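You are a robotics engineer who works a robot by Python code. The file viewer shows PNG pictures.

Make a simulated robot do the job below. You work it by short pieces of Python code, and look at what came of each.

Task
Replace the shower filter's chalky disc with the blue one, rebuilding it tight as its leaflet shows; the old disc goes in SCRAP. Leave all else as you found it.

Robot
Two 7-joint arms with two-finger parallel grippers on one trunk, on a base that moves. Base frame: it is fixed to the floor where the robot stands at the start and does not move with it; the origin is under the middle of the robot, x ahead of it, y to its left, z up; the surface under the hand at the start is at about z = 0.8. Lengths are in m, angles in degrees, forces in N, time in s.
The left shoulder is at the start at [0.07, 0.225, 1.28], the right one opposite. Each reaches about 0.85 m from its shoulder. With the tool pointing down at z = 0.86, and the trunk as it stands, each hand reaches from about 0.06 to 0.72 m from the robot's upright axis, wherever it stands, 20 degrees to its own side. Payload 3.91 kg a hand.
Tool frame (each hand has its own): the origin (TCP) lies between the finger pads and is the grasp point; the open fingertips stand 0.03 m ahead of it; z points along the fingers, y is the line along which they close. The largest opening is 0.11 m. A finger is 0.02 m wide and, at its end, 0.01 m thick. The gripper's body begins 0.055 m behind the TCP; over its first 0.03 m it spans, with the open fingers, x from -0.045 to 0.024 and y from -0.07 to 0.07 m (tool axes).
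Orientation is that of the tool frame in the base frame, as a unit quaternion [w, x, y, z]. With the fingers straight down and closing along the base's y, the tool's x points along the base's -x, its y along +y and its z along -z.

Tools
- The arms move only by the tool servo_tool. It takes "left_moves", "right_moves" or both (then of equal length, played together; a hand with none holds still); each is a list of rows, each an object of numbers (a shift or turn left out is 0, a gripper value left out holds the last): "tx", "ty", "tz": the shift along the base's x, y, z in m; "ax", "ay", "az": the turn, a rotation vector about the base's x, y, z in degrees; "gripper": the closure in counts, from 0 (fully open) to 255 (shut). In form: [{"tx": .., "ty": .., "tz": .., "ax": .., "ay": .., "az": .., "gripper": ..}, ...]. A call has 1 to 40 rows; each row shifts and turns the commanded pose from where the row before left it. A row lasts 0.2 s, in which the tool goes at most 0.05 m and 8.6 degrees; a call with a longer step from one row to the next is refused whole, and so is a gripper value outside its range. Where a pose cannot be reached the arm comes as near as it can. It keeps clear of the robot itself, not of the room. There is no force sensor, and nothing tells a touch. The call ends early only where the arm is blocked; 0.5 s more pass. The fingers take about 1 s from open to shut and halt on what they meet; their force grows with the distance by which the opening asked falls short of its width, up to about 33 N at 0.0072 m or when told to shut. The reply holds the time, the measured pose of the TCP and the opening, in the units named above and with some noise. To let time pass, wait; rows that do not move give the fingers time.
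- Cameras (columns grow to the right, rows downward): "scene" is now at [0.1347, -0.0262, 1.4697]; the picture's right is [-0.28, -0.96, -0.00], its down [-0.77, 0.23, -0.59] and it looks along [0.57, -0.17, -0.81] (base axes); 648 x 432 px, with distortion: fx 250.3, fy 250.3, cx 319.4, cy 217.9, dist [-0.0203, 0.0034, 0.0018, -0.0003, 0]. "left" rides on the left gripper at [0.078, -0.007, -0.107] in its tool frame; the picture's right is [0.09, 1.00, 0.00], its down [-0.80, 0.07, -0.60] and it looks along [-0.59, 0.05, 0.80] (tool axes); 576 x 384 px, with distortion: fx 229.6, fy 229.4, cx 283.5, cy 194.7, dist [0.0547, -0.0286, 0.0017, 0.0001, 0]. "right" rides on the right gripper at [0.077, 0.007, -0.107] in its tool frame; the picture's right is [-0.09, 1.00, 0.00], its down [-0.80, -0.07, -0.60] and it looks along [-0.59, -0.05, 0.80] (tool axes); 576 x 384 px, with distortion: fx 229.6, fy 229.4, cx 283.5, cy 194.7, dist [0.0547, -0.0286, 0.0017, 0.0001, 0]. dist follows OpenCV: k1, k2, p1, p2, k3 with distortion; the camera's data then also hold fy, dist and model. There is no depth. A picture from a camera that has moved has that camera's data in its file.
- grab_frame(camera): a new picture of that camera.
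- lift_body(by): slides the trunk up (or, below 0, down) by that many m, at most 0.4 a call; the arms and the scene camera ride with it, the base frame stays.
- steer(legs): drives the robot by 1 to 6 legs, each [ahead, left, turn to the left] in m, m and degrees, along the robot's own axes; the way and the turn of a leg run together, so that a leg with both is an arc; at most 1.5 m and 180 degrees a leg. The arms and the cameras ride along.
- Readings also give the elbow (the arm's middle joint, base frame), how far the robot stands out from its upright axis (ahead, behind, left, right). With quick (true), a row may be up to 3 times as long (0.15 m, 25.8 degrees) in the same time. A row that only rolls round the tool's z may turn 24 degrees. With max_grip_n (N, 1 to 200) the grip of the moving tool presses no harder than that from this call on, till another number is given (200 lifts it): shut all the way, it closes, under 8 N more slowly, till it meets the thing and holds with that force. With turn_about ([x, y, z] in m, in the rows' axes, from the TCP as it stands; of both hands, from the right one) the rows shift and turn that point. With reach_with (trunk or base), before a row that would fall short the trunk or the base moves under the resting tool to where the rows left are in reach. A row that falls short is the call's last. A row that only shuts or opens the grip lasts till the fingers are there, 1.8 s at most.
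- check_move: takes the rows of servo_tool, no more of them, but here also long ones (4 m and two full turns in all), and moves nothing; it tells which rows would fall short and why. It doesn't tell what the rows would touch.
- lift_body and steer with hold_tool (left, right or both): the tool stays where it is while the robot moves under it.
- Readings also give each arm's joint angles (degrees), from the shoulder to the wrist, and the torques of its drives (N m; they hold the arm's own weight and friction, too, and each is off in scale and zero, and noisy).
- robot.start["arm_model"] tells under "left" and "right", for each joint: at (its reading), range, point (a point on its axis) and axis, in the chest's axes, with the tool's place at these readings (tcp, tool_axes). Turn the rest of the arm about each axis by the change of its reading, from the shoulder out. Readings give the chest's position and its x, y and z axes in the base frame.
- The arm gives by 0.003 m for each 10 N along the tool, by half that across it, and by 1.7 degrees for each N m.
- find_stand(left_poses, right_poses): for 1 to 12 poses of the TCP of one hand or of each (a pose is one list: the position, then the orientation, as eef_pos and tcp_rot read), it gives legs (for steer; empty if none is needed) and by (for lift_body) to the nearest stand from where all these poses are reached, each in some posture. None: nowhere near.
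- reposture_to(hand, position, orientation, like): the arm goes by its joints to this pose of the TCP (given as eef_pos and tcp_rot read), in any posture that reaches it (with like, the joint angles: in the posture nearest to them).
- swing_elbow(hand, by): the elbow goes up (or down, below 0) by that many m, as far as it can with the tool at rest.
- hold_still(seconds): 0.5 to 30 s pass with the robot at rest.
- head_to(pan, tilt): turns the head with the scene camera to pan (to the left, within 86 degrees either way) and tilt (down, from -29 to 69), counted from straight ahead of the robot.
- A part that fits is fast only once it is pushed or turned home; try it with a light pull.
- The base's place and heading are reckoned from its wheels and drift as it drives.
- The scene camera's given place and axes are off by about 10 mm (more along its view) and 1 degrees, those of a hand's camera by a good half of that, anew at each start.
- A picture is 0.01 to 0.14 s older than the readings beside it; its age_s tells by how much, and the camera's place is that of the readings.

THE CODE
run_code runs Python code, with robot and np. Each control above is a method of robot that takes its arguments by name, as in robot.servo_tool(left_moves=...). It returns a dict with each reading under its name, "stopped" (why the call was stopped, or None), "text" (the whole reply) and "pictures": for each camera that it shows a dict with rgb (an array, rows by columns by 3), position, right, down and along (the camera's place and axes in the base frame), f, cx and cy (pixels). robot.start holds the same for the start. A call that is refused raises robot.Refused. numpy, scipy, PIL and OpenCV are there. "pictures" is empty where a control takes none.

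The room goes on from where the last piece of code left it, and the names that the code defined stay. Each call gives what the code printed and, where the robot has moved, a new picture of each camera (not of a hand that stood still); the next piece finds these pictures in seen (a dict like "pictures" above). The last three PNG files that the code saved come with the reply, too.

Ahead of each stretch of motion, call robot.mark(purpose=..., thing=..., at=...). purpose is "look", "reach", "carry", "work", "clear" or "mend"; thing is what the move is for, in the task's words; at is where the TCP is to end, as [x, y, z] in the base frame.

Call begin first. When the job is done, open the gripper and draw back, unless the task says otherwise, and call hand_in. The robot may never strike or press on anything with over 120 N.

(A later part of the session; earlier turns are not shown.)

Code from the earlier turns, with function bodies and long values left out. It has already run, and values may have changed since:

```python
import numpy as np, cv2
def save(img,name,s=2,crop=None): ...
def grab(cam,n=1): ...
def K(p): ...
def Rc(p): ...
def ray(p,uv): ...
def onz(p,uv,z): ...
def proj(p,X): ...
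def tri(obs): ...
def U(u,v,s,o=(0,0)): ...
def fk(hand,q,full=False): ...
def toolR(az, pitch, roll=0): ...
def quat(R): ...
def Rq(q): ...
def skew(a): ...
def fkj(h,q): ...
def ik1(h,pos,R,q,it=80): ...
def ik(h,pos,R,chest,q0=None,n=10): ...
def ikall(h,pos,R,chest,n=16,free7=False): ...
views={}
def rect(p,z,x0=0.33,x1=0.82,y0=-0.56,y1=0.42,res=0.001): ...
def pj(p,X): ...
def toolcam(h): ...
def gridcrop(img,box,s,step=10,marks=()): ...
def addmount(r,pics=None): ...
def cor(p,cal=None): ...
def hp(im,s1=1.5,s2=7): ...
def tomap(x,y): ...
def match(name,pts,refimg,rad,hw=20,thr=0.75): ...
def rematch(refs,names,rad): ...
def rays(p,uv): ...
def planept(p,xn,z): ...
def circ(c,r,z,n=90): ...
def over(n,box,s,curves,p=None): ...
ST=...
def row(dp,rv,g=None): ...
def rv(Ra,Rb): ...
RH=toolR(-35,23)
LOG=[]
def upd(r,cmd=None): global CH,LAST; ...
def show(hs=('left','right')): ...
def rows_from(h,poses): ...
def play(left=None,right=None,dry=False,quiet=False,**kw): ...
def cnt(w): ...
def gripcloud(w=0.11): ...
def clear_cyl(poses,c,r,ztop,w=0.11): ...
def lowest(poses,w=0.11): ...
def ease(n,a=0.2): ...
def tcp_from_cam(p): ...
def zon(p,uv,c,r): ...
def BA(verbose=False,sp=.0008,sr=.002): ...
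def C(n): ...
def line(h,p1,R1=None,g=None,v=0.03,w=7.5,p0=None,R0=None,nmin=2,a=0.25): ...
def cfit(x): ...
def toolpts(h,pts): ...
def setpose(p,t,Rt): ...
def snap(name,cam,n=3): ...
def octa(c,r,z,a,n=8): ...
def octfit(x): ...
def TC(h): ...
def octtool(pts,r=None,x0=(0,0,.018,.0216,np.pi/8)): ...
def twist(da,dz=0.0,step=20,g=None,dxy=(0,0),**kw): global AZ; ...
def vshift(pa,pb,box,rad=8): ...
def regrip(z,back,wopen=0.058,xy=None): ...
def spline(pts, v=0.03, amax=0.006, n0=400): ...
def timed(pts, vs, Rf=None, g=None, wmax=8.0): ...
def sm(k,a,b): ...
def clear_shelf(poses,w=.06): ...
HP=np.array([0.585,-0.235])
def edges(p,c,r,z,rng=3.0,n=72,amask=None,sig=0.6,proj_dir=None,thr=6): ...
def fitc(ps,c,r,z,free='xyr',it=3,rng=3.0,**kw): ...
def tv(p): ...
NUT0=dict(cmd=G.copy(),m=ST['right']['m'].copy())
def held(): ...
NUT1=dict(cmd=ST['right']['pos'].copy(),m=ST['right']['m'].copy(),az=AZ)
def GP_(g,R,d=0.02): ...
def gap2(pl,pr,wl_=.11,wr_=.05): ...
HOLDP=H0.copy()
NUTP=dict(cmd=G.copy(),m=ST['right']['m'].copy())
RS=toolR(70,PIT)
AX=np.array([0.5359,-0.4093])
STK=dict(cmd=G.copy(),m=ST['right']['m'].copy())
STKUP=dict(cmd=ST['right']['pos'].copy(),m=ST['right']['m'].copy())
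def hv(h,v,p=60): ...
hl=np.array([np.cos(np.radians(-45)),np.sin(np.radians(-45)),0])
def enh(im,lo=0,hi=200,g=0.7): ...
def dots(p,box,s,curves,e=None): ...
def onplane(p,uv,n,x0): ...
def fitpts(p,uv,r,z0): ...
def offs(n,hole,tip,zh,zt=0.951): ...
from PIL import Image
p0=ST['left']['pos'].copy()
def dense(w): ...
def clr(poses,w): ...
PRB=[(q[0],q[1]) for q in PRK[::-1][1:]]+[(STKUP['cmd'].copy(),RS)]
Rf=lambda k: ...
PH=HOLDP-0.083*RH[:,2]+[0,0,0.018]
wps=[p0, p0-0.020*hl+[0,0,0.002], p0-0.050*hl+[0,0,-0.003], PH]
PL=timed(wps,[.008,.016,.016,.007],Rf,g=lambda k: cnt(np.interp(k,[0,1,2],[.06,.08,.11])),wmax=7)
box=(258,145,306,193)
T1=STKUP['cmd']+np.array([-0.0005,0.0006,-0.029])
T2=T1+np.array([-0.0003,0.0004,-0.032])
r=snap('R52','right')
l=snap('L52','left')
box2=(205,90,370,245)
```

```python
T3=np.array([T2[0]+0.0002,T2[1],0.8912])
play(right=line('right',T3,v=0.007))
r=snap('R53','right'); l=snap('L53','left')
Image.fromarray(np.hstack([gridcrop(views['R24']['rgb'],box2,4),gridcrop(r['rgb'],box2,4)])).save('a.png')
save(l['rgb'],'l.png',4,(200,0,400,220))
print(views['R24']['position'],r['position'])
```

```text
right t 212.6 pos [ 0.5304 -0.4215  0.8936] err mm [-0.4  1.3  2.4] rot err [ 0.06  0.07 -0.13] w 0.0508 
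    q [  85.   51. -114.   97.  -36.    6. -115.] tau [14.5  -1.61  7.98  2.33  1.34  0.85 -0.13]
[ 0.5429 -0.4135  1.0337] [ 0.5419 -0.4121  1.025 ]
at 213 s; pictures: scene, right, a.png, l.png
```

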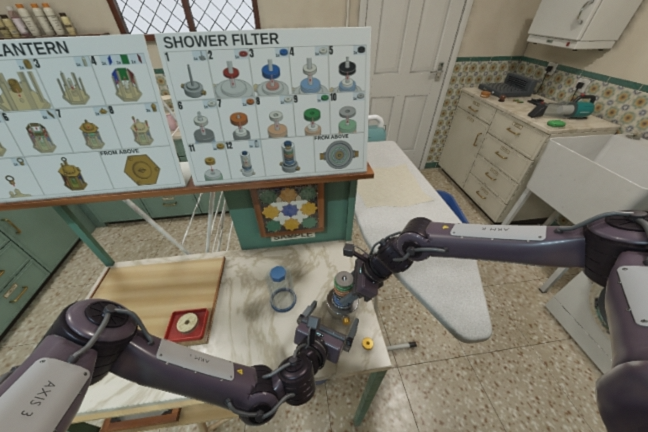

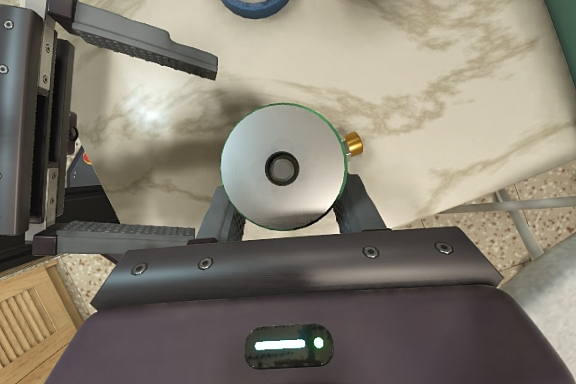

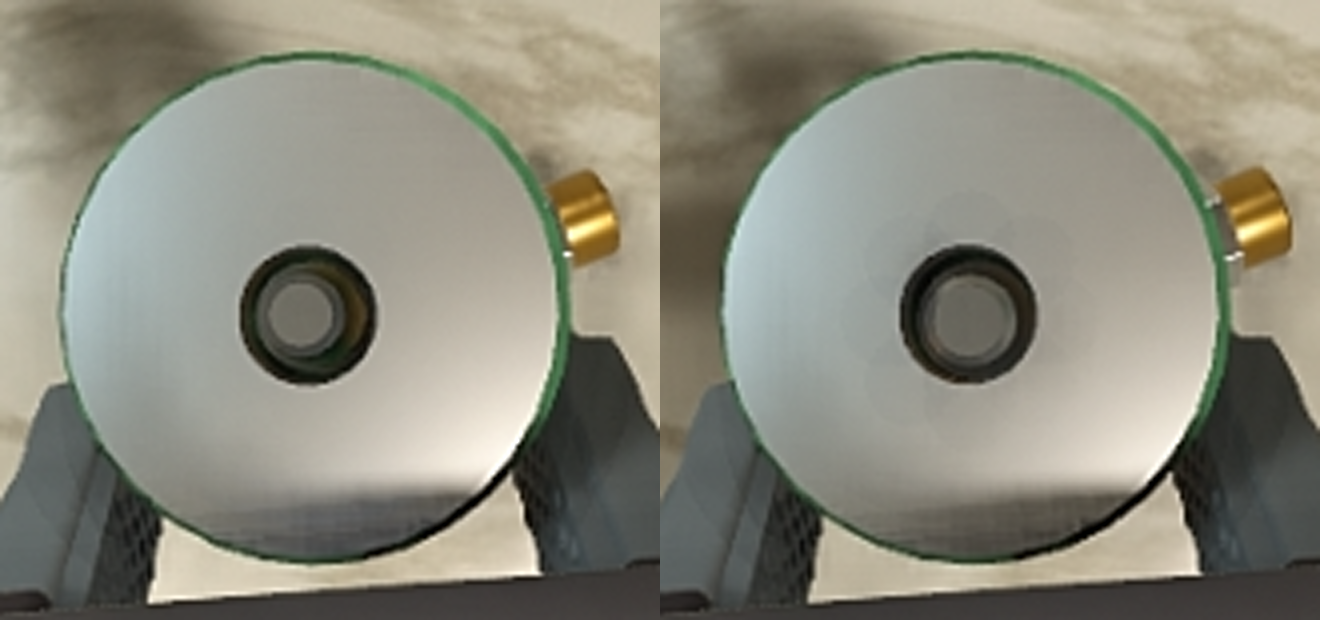

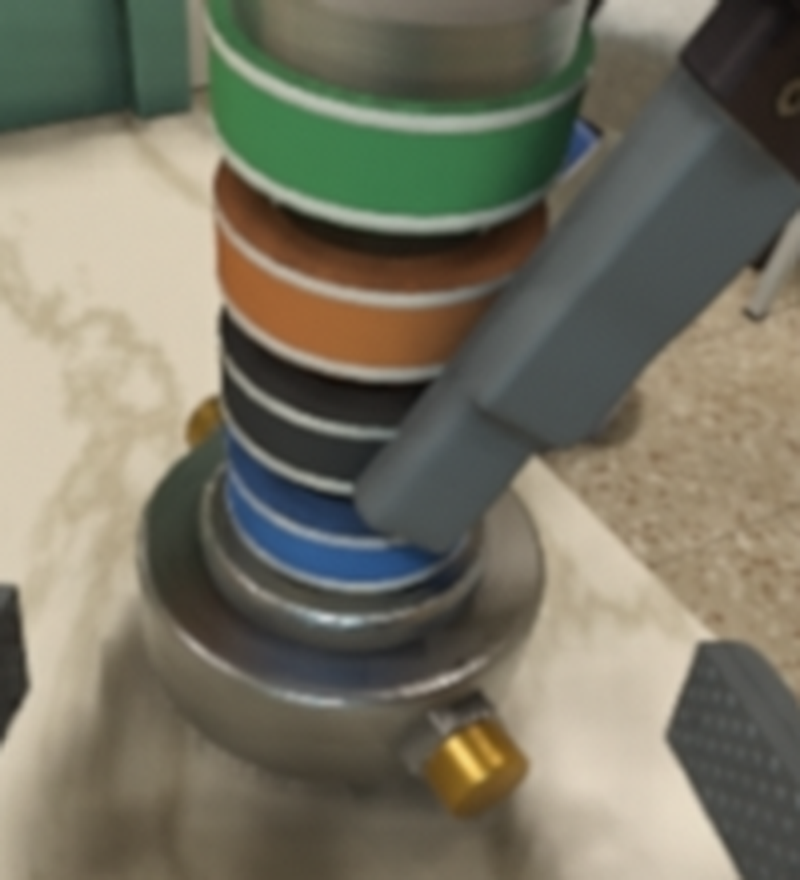

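```python
print(NUTP, NUT0, NUT1)
for n in ['L19','R19','R20','R21','R18','N0','N1','N8']:
    print(n, views[n]['position'].round(4), np.degrees(np.arctan2(*views[n]['right'][[1,0]])).round(1))
for az in (140,120,90,60,30,0,-30):
    print(az, gap2([(HOLDP,RH)],[(NUTP['cmd']+[0,0,z],toolR(az,90)) for z in (0,.03,.06,.1,.15)],.095,.05).round(3))
Image.fromarray(np.vstack([np.hstack([views['R19']['rgb'],views['R20']['rgb']]),np.hstack([views['R21']['rgb'],views['R18']['rgb']]),np.hstack([views['N0']['rgb'],views['N8']['rgb']])])).save('a.png')
save(views['R40']['rgb'],'b.png',10,(0,265,70,325))
```

```text
{'cmd': array([ 0.41  , -0.45  ,  0.8322]), 'm': array([ 0.4115, -0.4497,  0.8332])} {'cmd': array([ 0.5352, -0.4088,  0.97  ]), 'm': array([ 0.5359, -0.4092,  0.971 ])} {'cmd': array([ 0.5357, -0.4091,  0.9787]), 'm': array([ 0.5349, -0.4083,  0.9792]), 'az': 500.0}
L19 [ 0.4455 -0.2165  1.1335] -131.0
R19 [ 0.4147 -0.371   0.9404] -5.3
R20 [ 0.4181 -0.3716  0.9399] -5.3
R21 [ 0.5231 -0.4615  1.0274] -24.4
R18 [ 0.4604 -0.404   1.0798] 84.9
N0 [ 0.4589 -0.4028  1.0783] 84.9
N1 [ 0.5429 -0.485   1.0785] -175.0
N8 [ 0.4789 -0.3546  1.1456] 44.8
140 [0.002 0.001 0.001 0.008 0.032]
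120 [0.002 0.002 0.002 0.017 0.033]
90 [0.004 0.001 0.006 0.029 0.044]
60 [0.002 0.001 0.003 0.037 0.062]
30 [0.006 0.004 0.012 0.026 0.047]
0 [0.002 0.002 0.004 0.006 0.034]
-30 [0.001 0.001 0.002 0.008 0.033]
at 213 s; pictures: a.png, b.png
```

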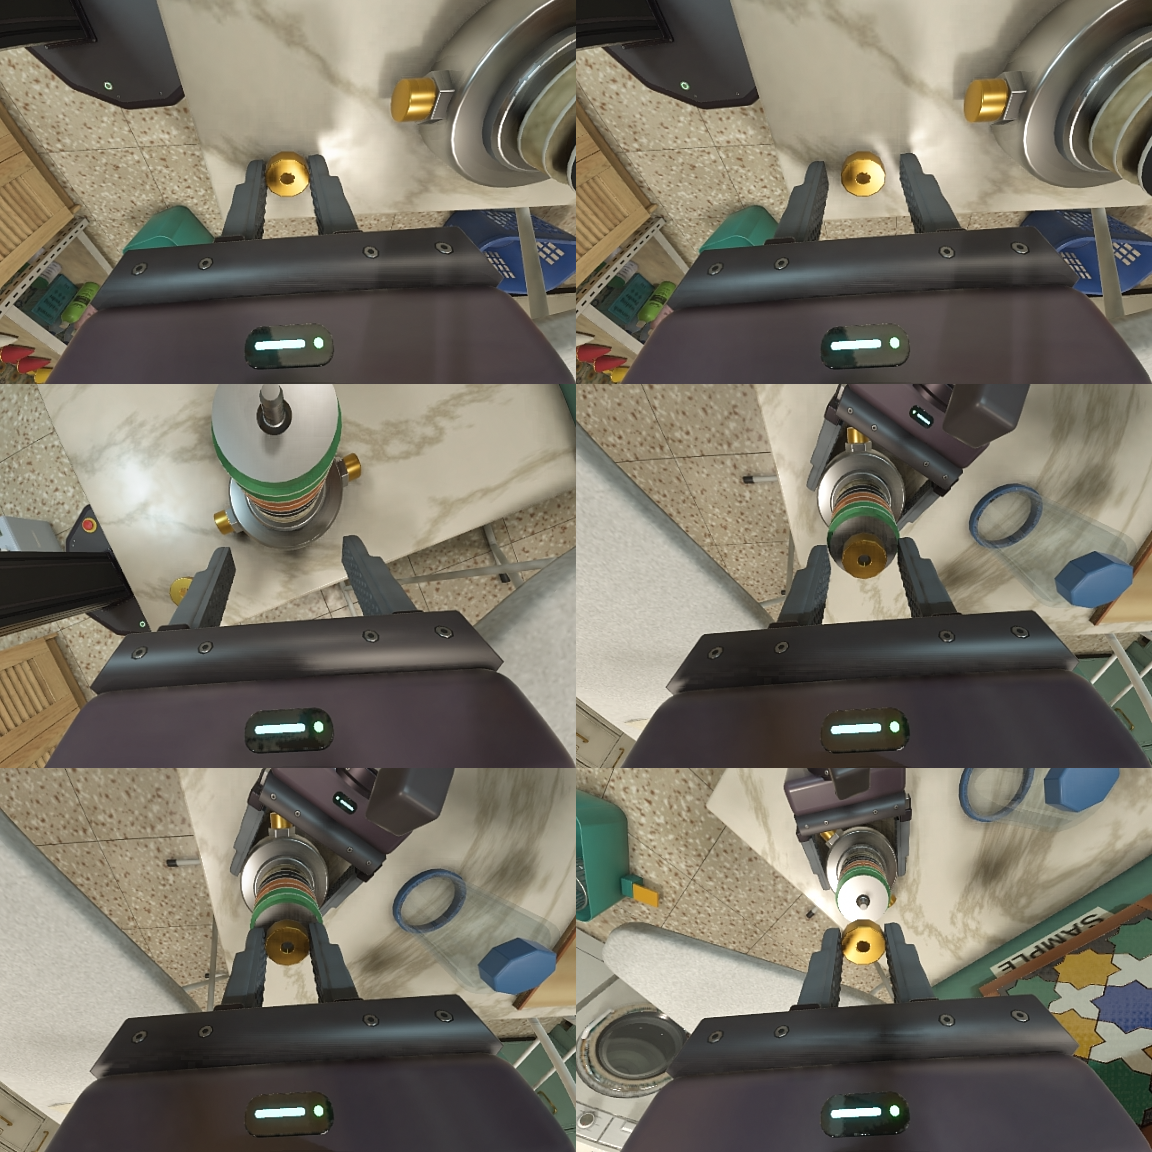

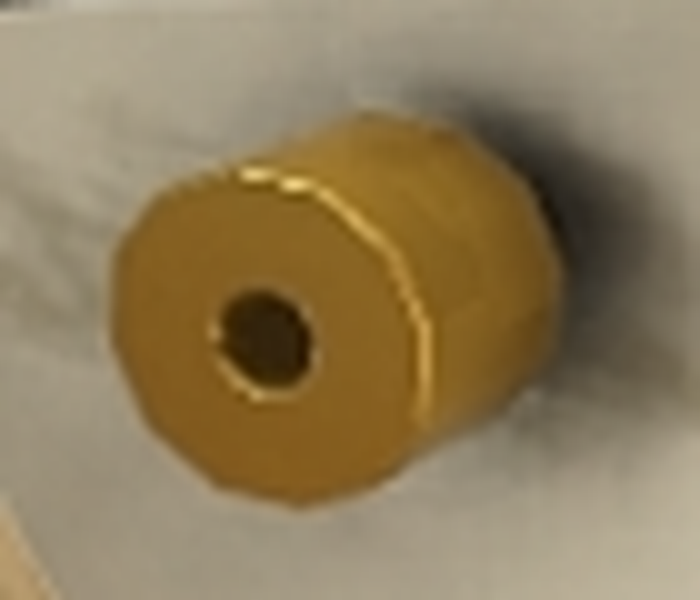

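```python
hz=np.array([np.cos(np.radians(70)),np.sin(np.radians(70)),0])
pr=ST['right']['pos'].copy(); NP=np.array([0.4105,-0.4499,0.8335])
wps=[pr, pr-0.025*hz+[0,0,0.002], pr-0.052*hz+[-0.008,0,0.006], [0.462,-0.478,0.900], [0.420,-0.456,0.882], NP+[0,0,0.024], NP]
azr=[70,70,74,95,116,120,120]; ptr=[60,61,66,80,89,90,90]
RfR=lambda k: toolR(np.interp(k,range(7),azr),np.interp(k,range(7),ptr))
PR=timed(wps,[.008,.016,.022,.024,.018,.012,.005],RfR,g=lambda k: cnt(.075 if k<2.5 else .05),wmax=7.5)
W=np.array([0.440,-0.262,0.895])
PL=line('left',W,RH,v=0.024)
print(len(PR),len(PL))
print('gap',gap2(PL,PR,.11,.075).round(3))
print('stack',clear_cyl(PR,AX[:2],.027,.951,.075).round(3))
print('base',clear_cyl(PR,AX[:2],.068,.828,.075).round(3))
print('hous',clear_cyl(PL,np.array(HP)[:2],.042,.985).round(3))
print('low',lowest(PR,.05).round(3))
play(left=PL,right=PR,dry=True)
```

```text
16 6
gap [0.023 0.037 0.056 0.082 0.107 0.123 0.129 0.119 0.105 0.086 0.067 0.053 0.042 0.035 0.031 0.028]
stack [0.004 0.012 0.018 0.026 0.025 0.026 0.028 0.02  0.014 0.022 0.029 0.032 0.032 0.032 0.032 0.032]
base [0.033 0.034 0.035 0.038 0.039 0.04  0.041 0.041 0.037 0.031 0.024 0.017 0.015 0.015 0.01  0.008]
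hous [0.055 0.047 0.039 0.036 0.038 0.04 ]
low [0.861 0.862 0.863 0.866 0.867 0.868 0.868 0.868 0.865 0.858 0.85  0.837 0.825 0.816 0.809 0.804]
16 rows: every row is in reach
at 213 s; pictures: scene
```

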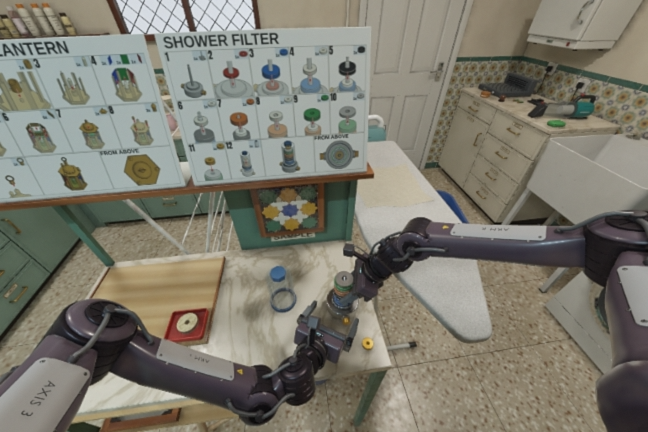

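```python
wps=[pr, pr-0.025*hz+[0,0,0.002], pr-0.054*hz+[-0.009,0,0.006], [0.452,-0.482,0.898], [0.418,-0.457,0.880], NP+[0,0,0.022], NP]
PR=timed(wps,[.008,.016,.022,.024,.018,.012,.005],RfR,g=lambda k: cnt(.075 if k<2.5 else .05),wmax=7.5)
cs=clear_cyl(PR,AX[:2],.027,.951,.075); print(cs.round(3)); print(gap2(PL,PR,.11,.075).round(3))
assert cs[2:].min()>0.016
robot.mark(purpose='clear',thing='upper discs, spacers and plate',at=wps[2].tolist())
play(right=[(pr,RS,cnt(.075))],quiet=True,max_grip_n=200)
robot.mark(purpose='reach',thing='brass nut',at=NP.tolist())
play(left=PL,right=PR)
r=snap('R54','right'); l=snap('L54','left')
box3=(235,130,340,220)
Image.fromarray(np.hstack([gridcrop(views['R20']['rgb'],box3,6),gridcrop(r['rgb'],box3,6)])).save('a.png')
save(l['rgb'],'l.png',2); save(r['rgb'],'r.png',2)
```

```text
[0.004 0.012 0.017 0.026 0.028 0.03  0.034 0.027 0.021 0.025 0.03  0.032 0.032 0.032 0.032 0.032]
[0.023 0.037 0.056 0.082 0.108 0.125 0.13  0.12  0.108 0.089 0.069 0.054 0.043 0.035 0.031 0.028]
left t 217.0 pos [ 0.44   -0.2642  0.8947] err mm [ 0.  -2.2 -0.3] rot err [ 0.18 -0.2  -0.17] w 0.1095 
    q [  57.   39. -126.  112.   50.  -35. -128.] tau [11.41  1.32  5.26  5.25  1.65  0.52 -0.07]
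right t 217.0 pos [ 0.4104 -0.4485  0.8335] err mm [-0.1  1.4  0. ] rot err [-0.1   0.06 -0.26] w 0.0499 
    q [  89.   39. -126.  107.  -55.  -11. -145.] tau [13.46 -1.04  5.79  1.71  0.15 -0.06 -0.04]
at 217 s; pictures: scene, right, left, a.png, l.png, r.png
```

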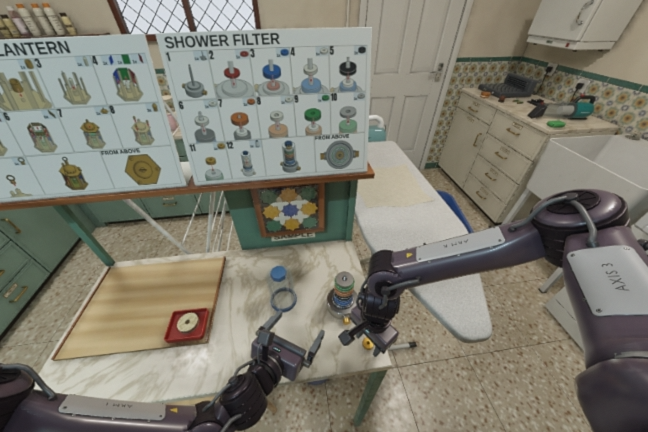

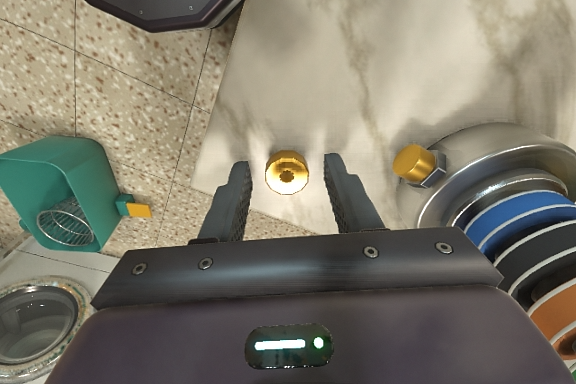

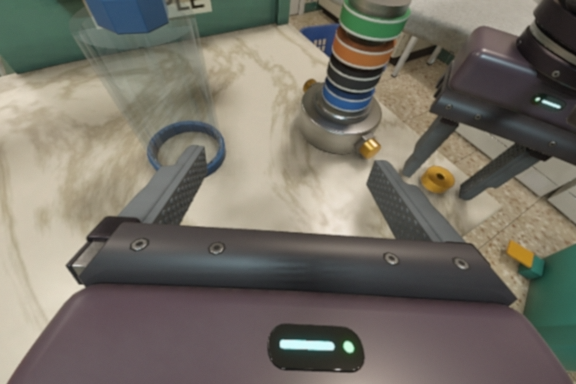

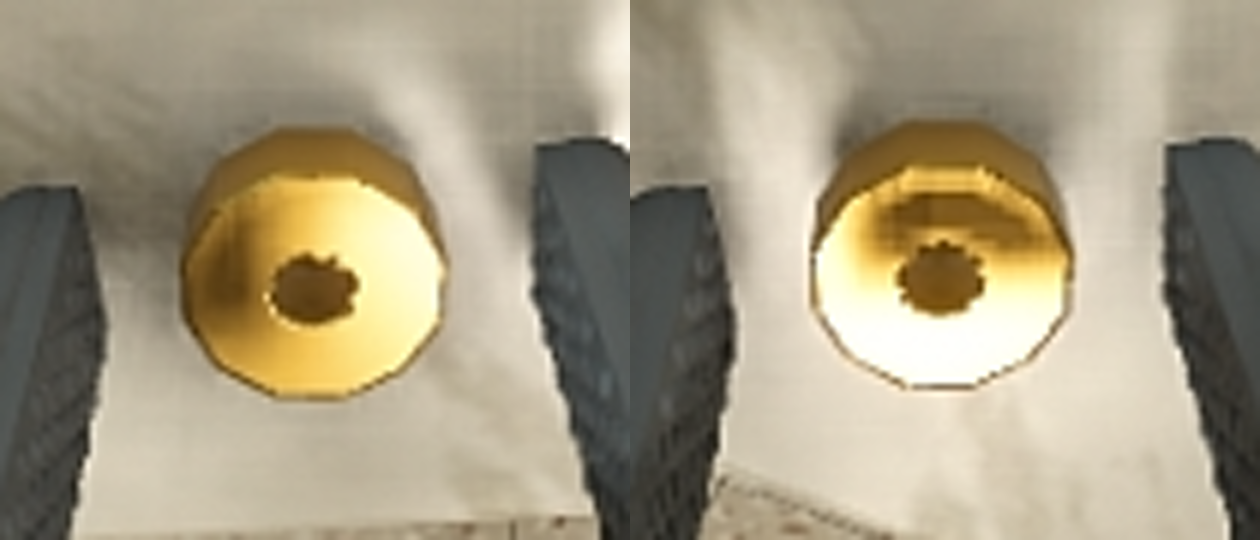

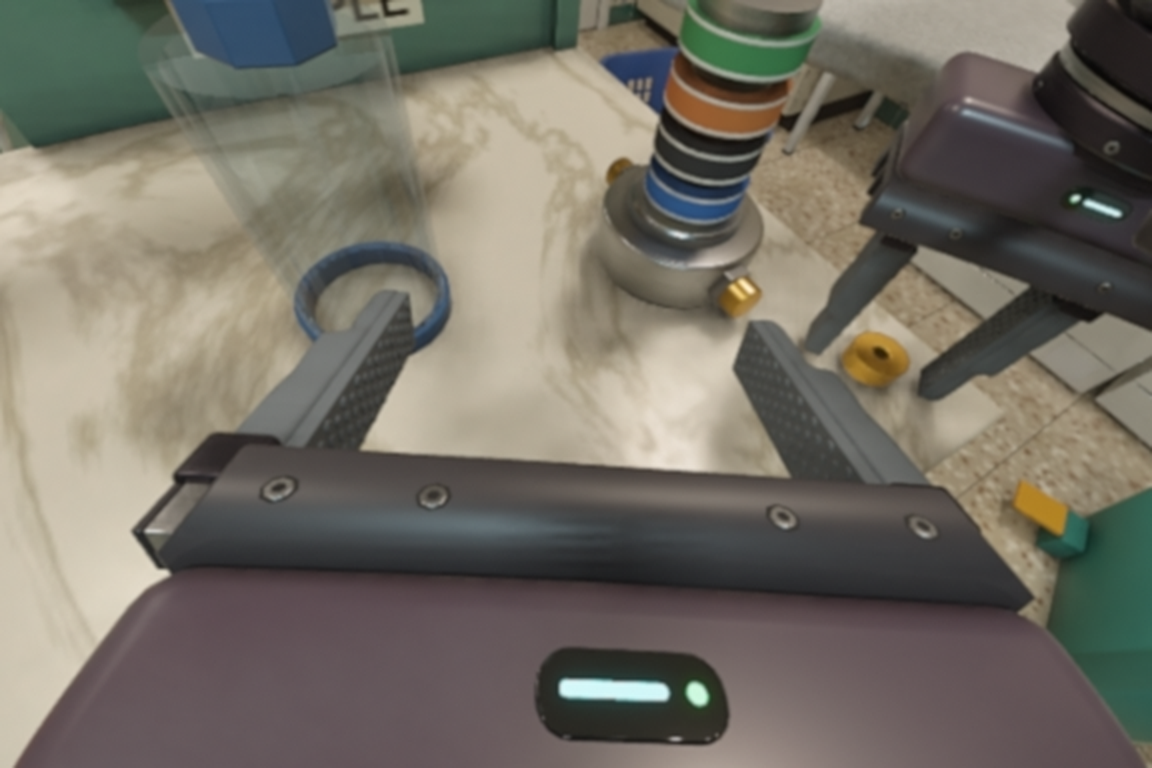

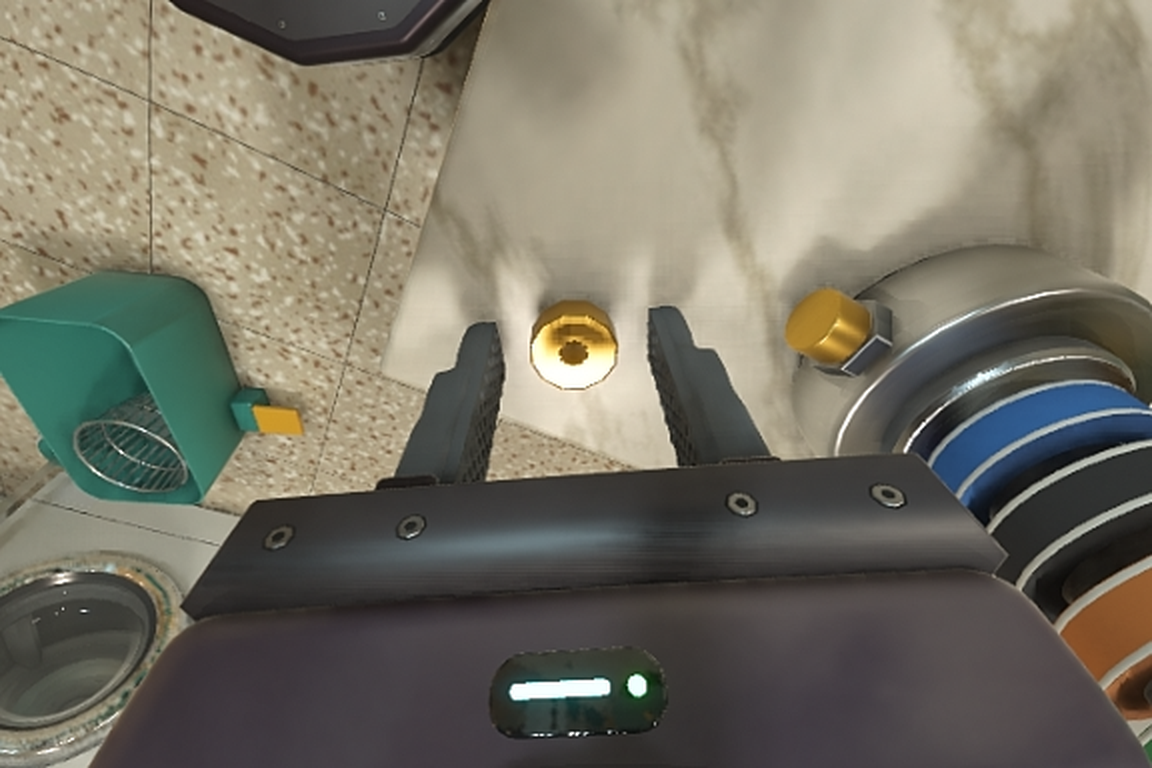

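```python
box4=(257,143,317,203)
Image.fromarray(np.vstack([np.hstack([gridcrop(views[n]['rgb'],box4,8) for n in ns]) for ns in (('N0','N1','N8'),('R19','R20','R54'))])).save('a.png')
t=TC('right'); print(t['position'])
for nm,px in (('R20',U(314,286,6,(235,130))),('R54',U(942-630,277,6,(235,130)))):
    print(nm,px,[onz(t,px,z).round(4) for z in (0.0176,0.0186)])
```

```text
[ 0.0788  0.0041 -0.1079]
R20 [286.9167 177.25  ] [array([ 0.0014, -0.    ,  0.0176]), array([ 0.0008, -0.0001,  0.0186])]
R54 [286.5833 175.75  ] [array([ 0.0026, -0.0001,  0.0176]), array([ 0.0019, -0.0002,  0.0186])]
at 217 s; pictures: a.png
```

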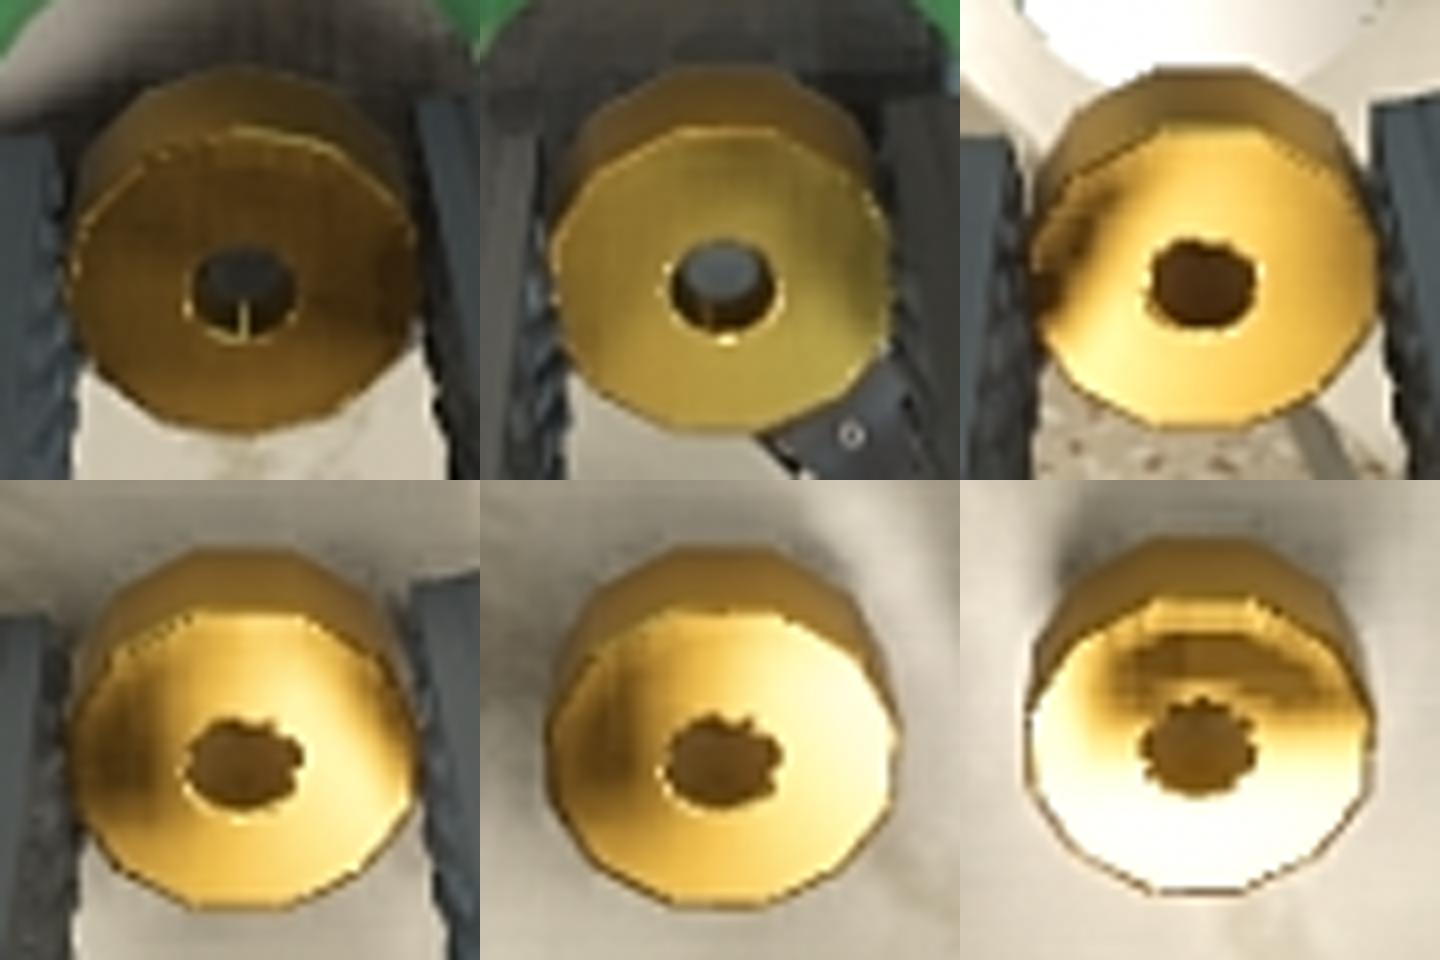

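```python
R120=toolR(120,90)
G=ST['right']['pos']+0.0010*R120[:,0]+[0,0,-0.0008]
robot.mark(purpose='reach',thing='brass nut',at=G.tolist())
play(right=[(G,R120),(G,R120,255)])
r=snap('R55','right')
Image.fromarray(np.hstack([gridcrop(views[n]['rgb'],box4,8) for n in ('N1','N8','R55')])).save('a.png')
NA=np.array([0.5357,-0.4091,1.024])
wps=[G, G+[0,0,0.03], G+[0.008,-0.002,0.11], [0.462,-0.436,1.012], [0.515,-0.415,1.030], NA]
RfR=lambda k: toolR(np.interp(k,[0,1,5],[120,120,140]),90)
PR=timed(wps,[.010,.025,.035,.030,.018,.007],RfR,wmax=7.5)
PH0=HOLDP-0.062*RH[:,2]+[0,0,0.012]
PL0=timed([W,[0.455,-0.325,0.882],PH0,HOLDP-0.025*RH[:,2]+[0,0,0.003],HOLDP],[.010,.022,.018,.013,.005],lambda k:RH)
PL=[(W,RH)]*7+PL0
print(len(PR),len(PL))
print('gap',gap2(PL,PR,.11,.03).round(3))
print('stack',clear_cyl(PR,AX[:2],.027,.951,.03).round(3))
print('shelf',clear_shelf(PR,.03).round(3))
print((clr(PL0,.11)*1000).round(0))
play(left=PL,right=PR,dry=True)
```

```text
right t 218.1 pos [ 0.4092 -0.4471  0.8348] err mm [-0.8  1.9  2.1] rot err [ 0.06  0.1  -0.26] w 0.0288 
    q [  89.   39. -126.  107.  -55.  -11. -145.] tau [14.55 -0.54  6.03  1.83  0.07  0.01 -0.08]
12 20
gap [0.034 0.049 0.064 0.08  0.081 0.087 0.097 0.102 0.107 0.109 0.107 0.104 0.104 0.099 0.086 0.075 0.066 0.059 0.055 0.052]
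stack [0.032 0.032 0.03  0.037 0.061 0.053 0.041 0.04  0.046 0.049 0.046 0.043]
shelf [0.214 0.209 0.204 0.2   0.193 0.173 0.148 0.123 0.103 0.085 0.075 0.07 ]
[[118.  99.  95.  92.  75.]
 [109.  90.  86.  82.  73.]
 [ 99.  79.  76.  70.  70.]
 [ 88.  68.  64.  56.  65.]
 [ 77.  57.  51.  41.  59.]
 [ 69.  49.  40.  30.  53.]
 [ 62.  42.  29.  24.  45.]
 [ 54.  34.  17.  21.  35.]
 [ 50.  30.  10.  16.  27.]
 [ 49.  29.   7.  15.  19.]
 [ 49.  29.   7.  14.  14.]
 [ 49.  29.   7.  13.  10.]
 [ 49.  29.   7.  13.   7.]]
20 rows: every row is in reach
at 218 s; pictures: scene, right, a.png
```

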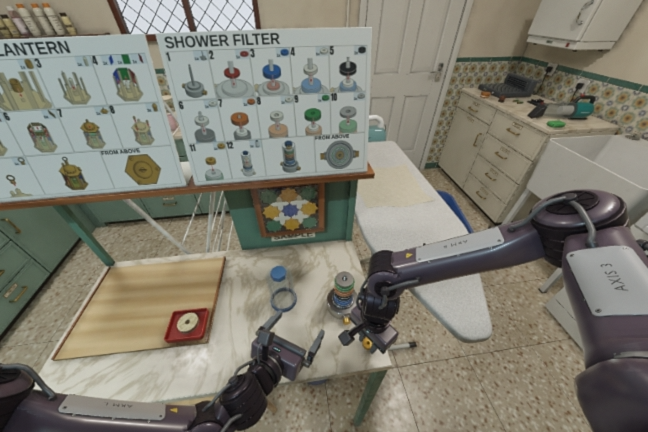

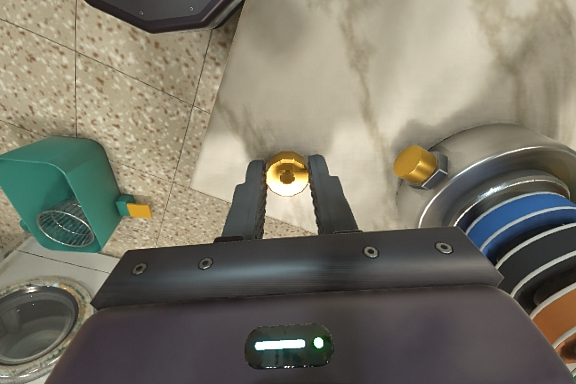

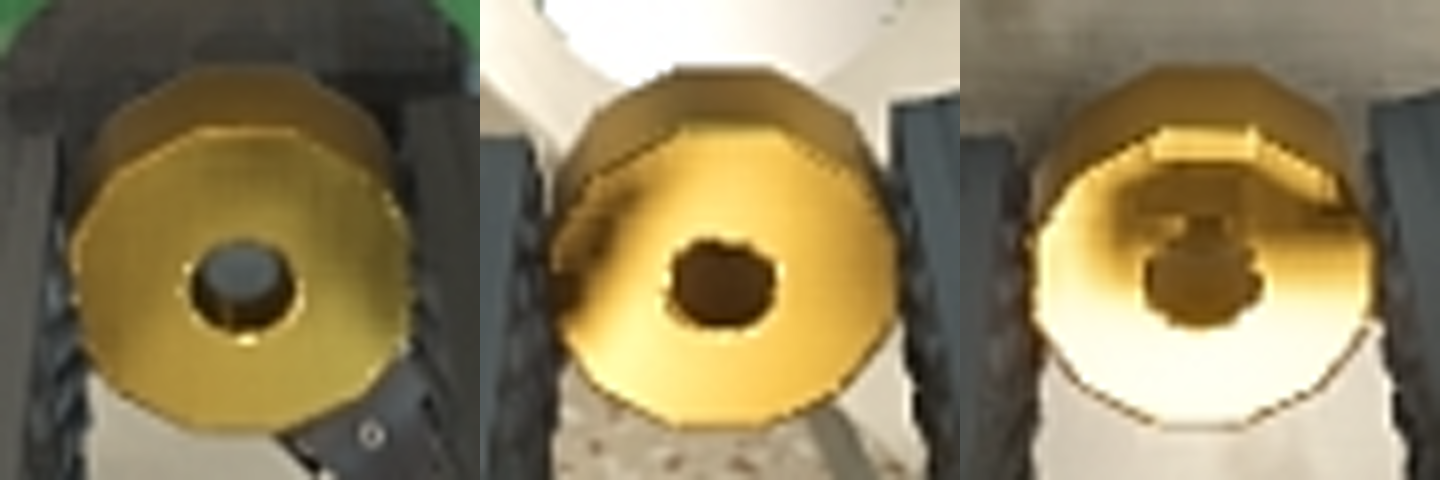

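```python
PL=[(W,RH)]*4+PL0
g=gap2(PL,PR,.11,.03); print(g.round(3)); assert g.min()>0.03
robot.mark(purpose='carry',thing='brass nut',at=NA.tolist())
play(left=PL,right=PR)
l=snap('L56','left')
for n in ('L3','L4','L15','L16'): print(n,views[n]['position'].round(4))
print(l['position'].round(4))
Image.fromarray(np.vstack([np.hstack([views['L4']['rgb'],views['L15']['rgb']]),np.hstack([views['L16']['rgb'],l['rgb']])])).save('a.png')
```

```text
[0.034 0.049 0.064 0.08  0.071 0.07  0.079 0.091 0.099 0.101 0.094 0.086 0.075 0.066 0.059 0.055 0.052]
left t 221.8 pos [ 0.5251 -0.403   0.8243] err mm [ 0.7 -1.2 -2.1] rot err [ 0.24 -0.22 -0.26] w 0.1095 
    q [  49.   10. -113.   74.   32.  -33. -113.] tau [13.39 -2.77  5.77  4.63  1.82  0.22 -0.03]
right t 221.8 pos [ 0.535  -0.4101  1.026 ] err mm [-0.7 -1.   2. ] rot err [-0.19 -0.18 -0.13] w 0.0288 
    q [ 112.   28. -120.   94.  -70.   18. -166.] tau [17.53 -1.01  6.97 -2.51  0.1   0.03 -0.11]
L3 [ 0.473  -0.3582  0.939 ]
L4 [ 0.4726 -0.3585  0.9389]
L15 [ 0.4731 -0.357   0.9389]
L16 [ 0.4727 -0.3577  0.9386]
[ 0.4727 -0.3591  0.9375]
at 222 s; pictures: scene, right, left, a.png
```

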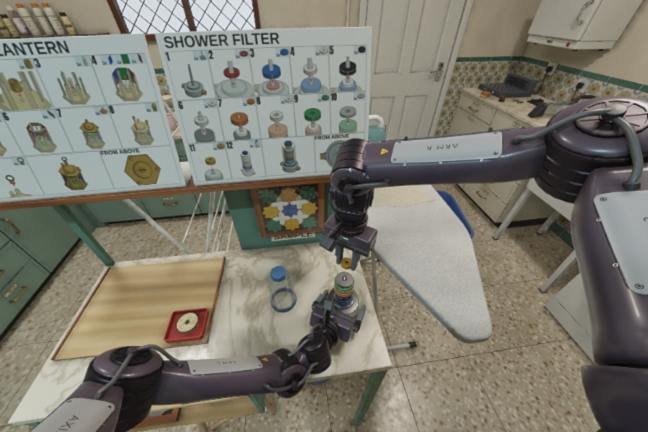

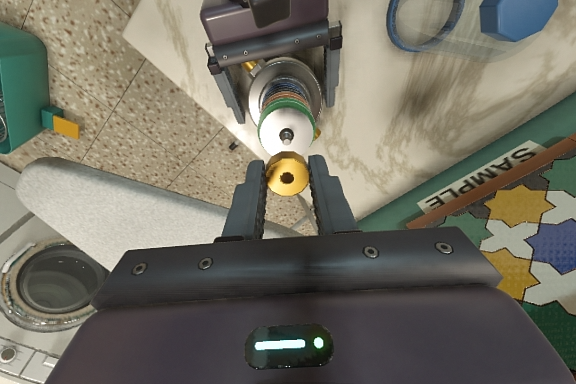

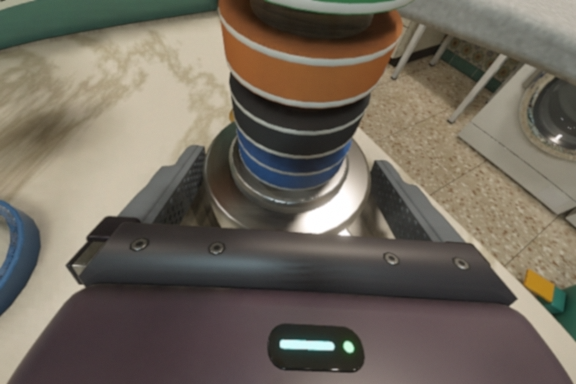

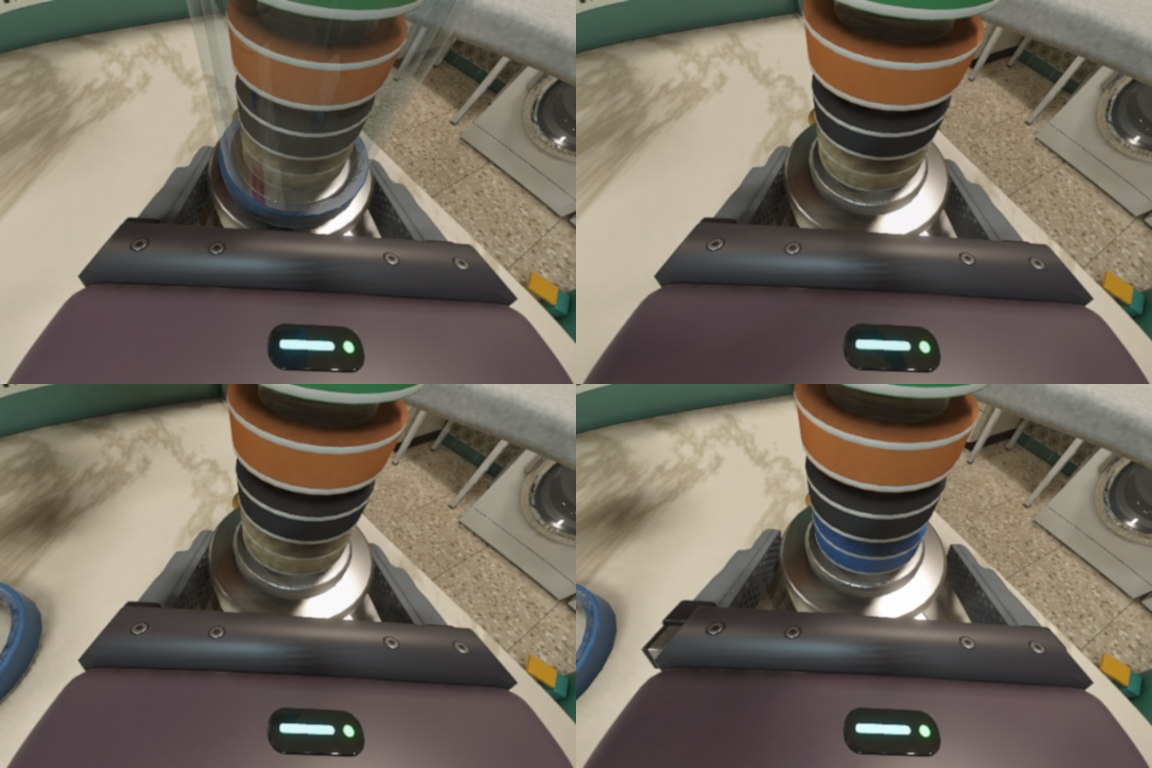

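```python
HP2=HOLDP+np.array([0.0008,0.0012,0.001])
robot.mark(purpose='reach',thing='filter base (to hold it)',at=HP2.tolist())
play(left=[(HP2,RH),(HP2,RH,255)],max_grip_n=200)
l=snap('L57','left'); r=snap('R57','right',5)
print(vshift(views['L16'],l,(225,20,380,230)), vshift(views['L16'],l,(20,10,200,100)))
box5=(252,100,322,200)
Image.fromarray(np.hstack([gridcrop(views[n]['rgb'],box5,9) for n in ('N8','R57')])).save('a.png')
print(r['position'],views['N8']['position'])
```

```text
left t 223.2 pos [ 0.5264 -0.4027  0.8264] err mm [ 1.2 -2.1 -1. ] rot err [ 0.18 -0.2  -0.17] w 0.0946 
    q [  49.   11. -113.   75.   32.  -33. -113.] tau [12.86 -3.92  5.33  3.59  1.34  0.27  0.04]
(np.float64(-0.67), np.float64(3.17), 0.95) (np.float64(-1.0), np.float64(-1.17), 0.97)
[ 0.4799 -0.3544  1.1331] [ 0.4789 -0.3546  1.1456]
at 223 s; pictures: scene, left, a.png
```

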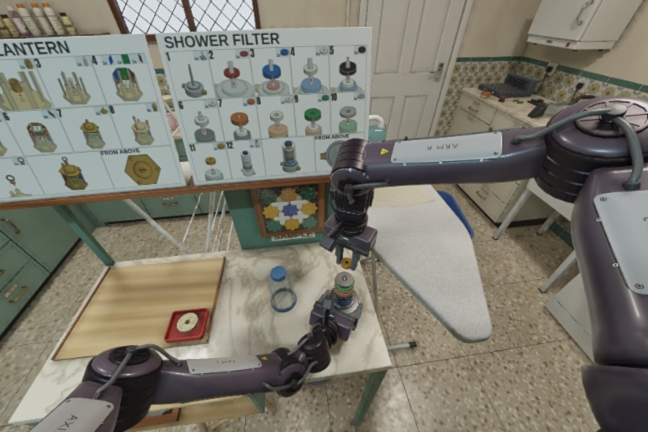

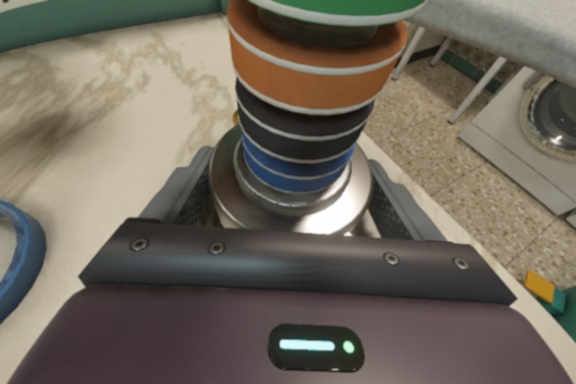

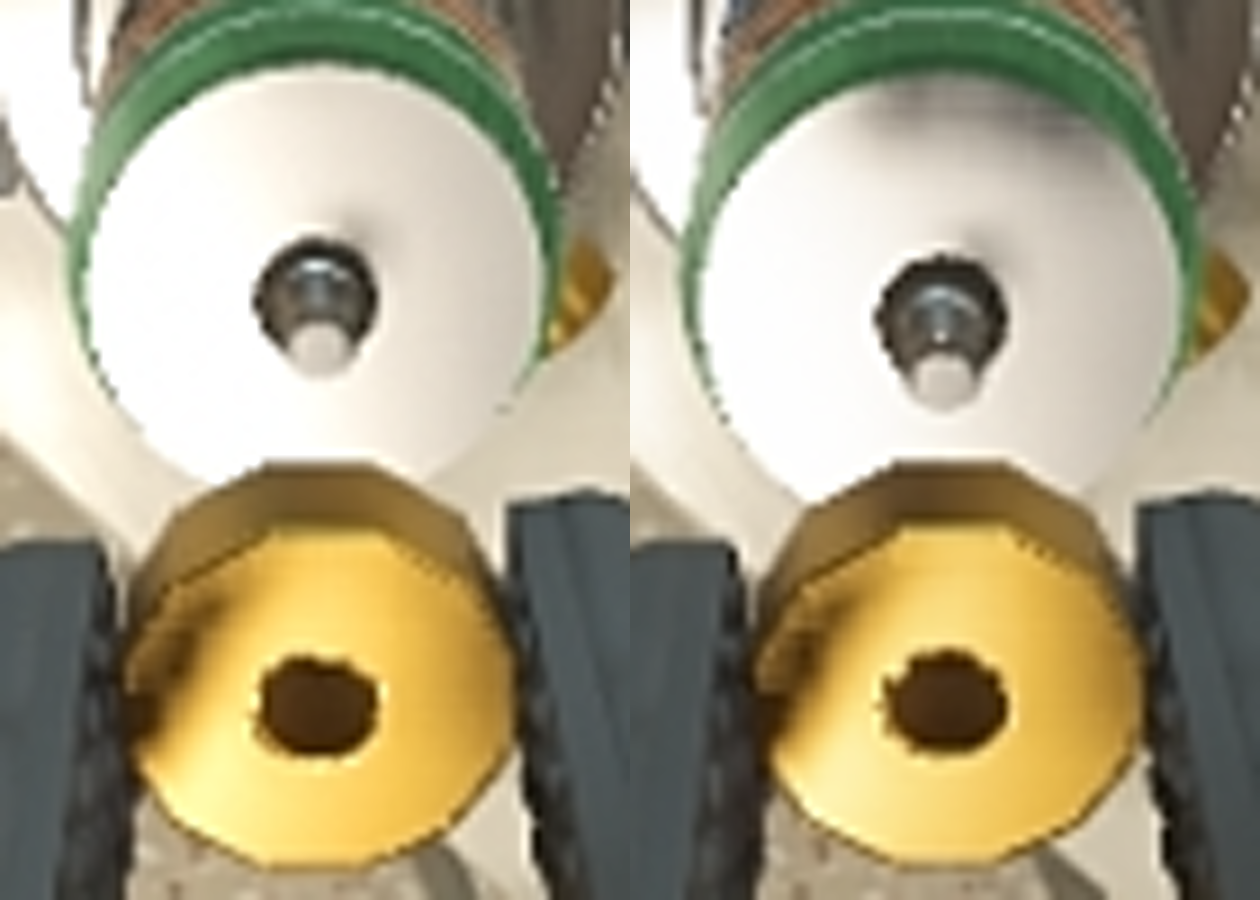

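```python
t=TC('right')
for nm,tip,hole in (('N8',U(320,349,9,(252,100)),U(319,707,9,(252,100))),('R57',U(944-630,381,9,(252,100)),U(946-630,705,9,(252,100)))):
    zc=views[nm]['position'][2]-0.107
    a=onz(t,tip,zc-0.951); b=onz(t,hole,0.0186)
    print(nm,zc.round(4),'tip tool',a.round(4),'hole tool',b.round(4),'diff',(a-b)[:2].round(4))
    print('   base frame',offs(nm,hole,tip,zc-0.0186))
print(AX, ST['right']['m'], ST['right']['pos'])
for e in LOG:
    if 0.96<e['right_eef_pos'][2]<1.045 and abs(e['right_eef_pos'][0]-.5357)<.004 and abs(e['right_eef_pos'][1]+.409)<.004:
        print(e['time_s'],e['right_eef_pos'],e['right_grip_width'],e['right_joint angles'][6],e['right_joint torques'])
```

```text
N8 1.0386 tip tool [-0.0013  0.0014  0.0876] hole tool [ 0.0001 -0.0001  0.0186] diff [-0.0014  0.0014]
   base frame (array([0.0021, 0.0001]), array([ 0.5357, -0.4095,  0.951 ]))
R57 1.0261 tip tool [0.0008 0.0007 0.0751] hole tool [ 0.0003 -0.0003  0.0186] diff [0.0004 0.001 ]
   base frame (array([0.0006, 0.0009]), array([ 0.5357, -0.4088,  0.951 ]))
[ 0.5359 -0.4093] [ 0.5348 -0.4097  1.0262] [ 0.5357 -0.4091  1.024 ]
23.9 [0.5396, -0.411, 0.9942] 0.0616 135.2 [17.77, -1.7, 6.52, -2.84, -0.04, 0.12, -0.15]
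25.3 [0.5369, -0.4097, 0.9942] 0.0423 135.9 [17.71, -0.35, 5.96, -3.22, -0.29, -0.13, -0.17]
26.7 [0.5375, -0.4098, 0.9949] 0.0423 106.7 [16.1, -1.31, 4.86, -1.29, -0.34, 0.32, -0.15]
28.3 [0.5351, -0.4092, 0.9947] 0.0423 15.9 [17.96, -0.9, 5.59, -4.18, 0.0, -0.76, -0.16]
31.0 [0.5373, -0.4102, 0.9968] 0.0423 -160.9 [17.22, -2.42, 6.74, -2.0, 0.78, 0.41, -0.16]
31.7 [0.5374, -0.4099, 0.9969] 0.0423 -160.8 [21.34, -1.53, 8.86, -4.13, 0.32, 0.37, -0.11]
32.8 [0.5357, -0.4088, 0.9976] 0.0578 -160.7 [16.82, -1.6, 5.71, -3.27, 0.06, 0.11, -0.13]
37.6 [0.5351, -0.4101, 0.997] 0.0428 145.8 [16.06, -1.65, 6.8, -0.05, 0.28, 0.49, -0.05]
39.4 [0.5353, -0.4099, 0.998] 0.0428 51.3 [18.61, -1.88, 6.8, -2.11, 0.08, 0.12, -0.12]
42.3 [0.5354, -0.4089, 1.0001] 0.0428 -150.9 [22.13, -1.24, 8.21, -4.69, 0.29, -0.02, -0.14]
48.0 [0.5359, -0.4092, 0.9999] 0.0428 156.0 [17.11, -1.5, 7.39, -0.55, -0.02, 0.49, -0.08]
50.2 [0.5363, -0.4094, 1.0021] 0.0428 16.4 [18.35, -1.19, 6.7, -2.83, 0.12, 0.0, -0.03]
51.1 [0.5359, -0.4086, 1.0093] 0.0428 16.4 [18.6, -0.79, 6.89, -2.85, 0.0, 0.09, -0.12]
59.4 [0.5343, -0.4099, 0.997] 0.0618 148.7 [15.25, -1.89, 6.13, -1.94, 0.42, -0.05, -0.04]
60.7 [0.5378, -0.4093, 0.998] 0.0424 148.4 [15.13, -1.6, 5.7, -1.2, 0.25, 0.13, -0.05]
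62.0 [0.5375, -0.4098, 1.006] 0.0424 119.9 [17.71, -1.65, 6.72, -2.97, -0.02, 0.07, -0.1]
63.5 [0.5381, -0.4085, 1.018] 0.0424 120.0 [17.64, -1.58, 7.02, -2.83, 0.06, 0.08, -0.12]
75.2 [0.5354, -0.409, 1.0135] 0.0521 152.7 [17.25, -1.85, 7.07, -2.24, 0.05, 0.08, -0.11]
77.2 [0.5365, -0.4103, 0.9718] 0.0465 152.2 [17.17, -1.72, 7.04, -1.78, 0.01, 0.09, -0.1]
78.3 [0.5359, -0.4092, 0.971] 0.0292 152.5 [18.24, -1.34, 7.11, -2.27, 0.24, -0.28, -0.1]
80.1 [0.5357, -0.4073, 0.9707] 0.0271 55.6 [18.55, -1.78, 7.56, -1.51, 0.43, 0.69, -0.11]
83.2 [0.536, -0.41, 0.9718] 0.0271 -157.4 [18.79, -2.17, 7.36, -1.63, 0.36, 0.59, -0.09]
88.4 [0.5361, -0.4097, 0.9716] 0.0285 136.1 [17.74, -2.17, 7.56, -0.15, 0.28, 0.43, -0.07]
92.6 [0.5357, -0.4096, 0.9728] 0.0285 -155.9 [19.62, -1.68, 7.61, -2.02, 0.32, 0.76, -0.17]
97.6 [0.536, -0.4094, 0.9723] 0.0288 135.7 [17.54, -2.14, 7.48, -0.14, 0.16, 0.47, -0.07]
100.1 [0.5352, -0.4093, 0.9729] 0.0288 -8.5 [22.67, -1.77, 9.75, -2.5, 0.12, 0.39, -0.07]
102.6 [0.5346, -0.409, 0.9741] 0.0288 -161.6 [21.23, -1.08, 8.44, -2.17, 0.1, 0.64, -0.15]
108.0 [0.5347, -0.4093, 0.9737] 0.0288 146.1 [17.38, -2.14, 7.56, -0.26, 0.3, 0.52, -0.09]
111.0 [0.536, -0.4093, 0.9734] 0.0288 -53.6 [20.88, -1.33, 9.13, -2.28, 0.24, 0.63, -0.13]
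112.6 [0.5365, -0.4081, 0.974] 0.0288 -161.2 [21.41, -1.87, 8.66, -2.78, 0.44, 0.42, -0.11]
118.3 [0.5367, -0.4098, 0.9769] 0.0288 146.2 [17.31, -2.43, 7.56, -0.68, 0.23, 0.58, -0.1]
122.1 [0.5349, -0.4083, 0.9792] 0.0288 -160.0 [17.15, -1.52, 6.63, -1.47, 0.6, 0.6, -0.12]
122.7 [0.5349, -0.4079, 0.9821] 0.0288 -160.3 [17.42, -1.43, 6.97, -1.6, 0.41, 0.71, -0.11]
124.2 [0.5335, -0.4091, 1.0386] 0.0288 -160.8 [16.96, -1.74, 6.11, -3.85, 0.01, 0.12, -0.13]
125.1 [0.5339, -0.4091, 1.0387] 0.0288 -160.8 [16.9, -1.37, 6.05, -3.59, 0.08, 0.03, -0.08]
221.8 [0.535, -0.4101, 1.026] 0.0288 -165.6 [17.53, -1.01, 6.97, -2.51, 0.1, 0.03, -0.11]
223.2 [0.5348, -0.4097, 1.0262] 0.0288 -165.6 [16.93, -1.76, 6.89, -2.68, 0.11, 0.06, -0.13]
at 223 s; pictures: none, as the robot has not moved
```

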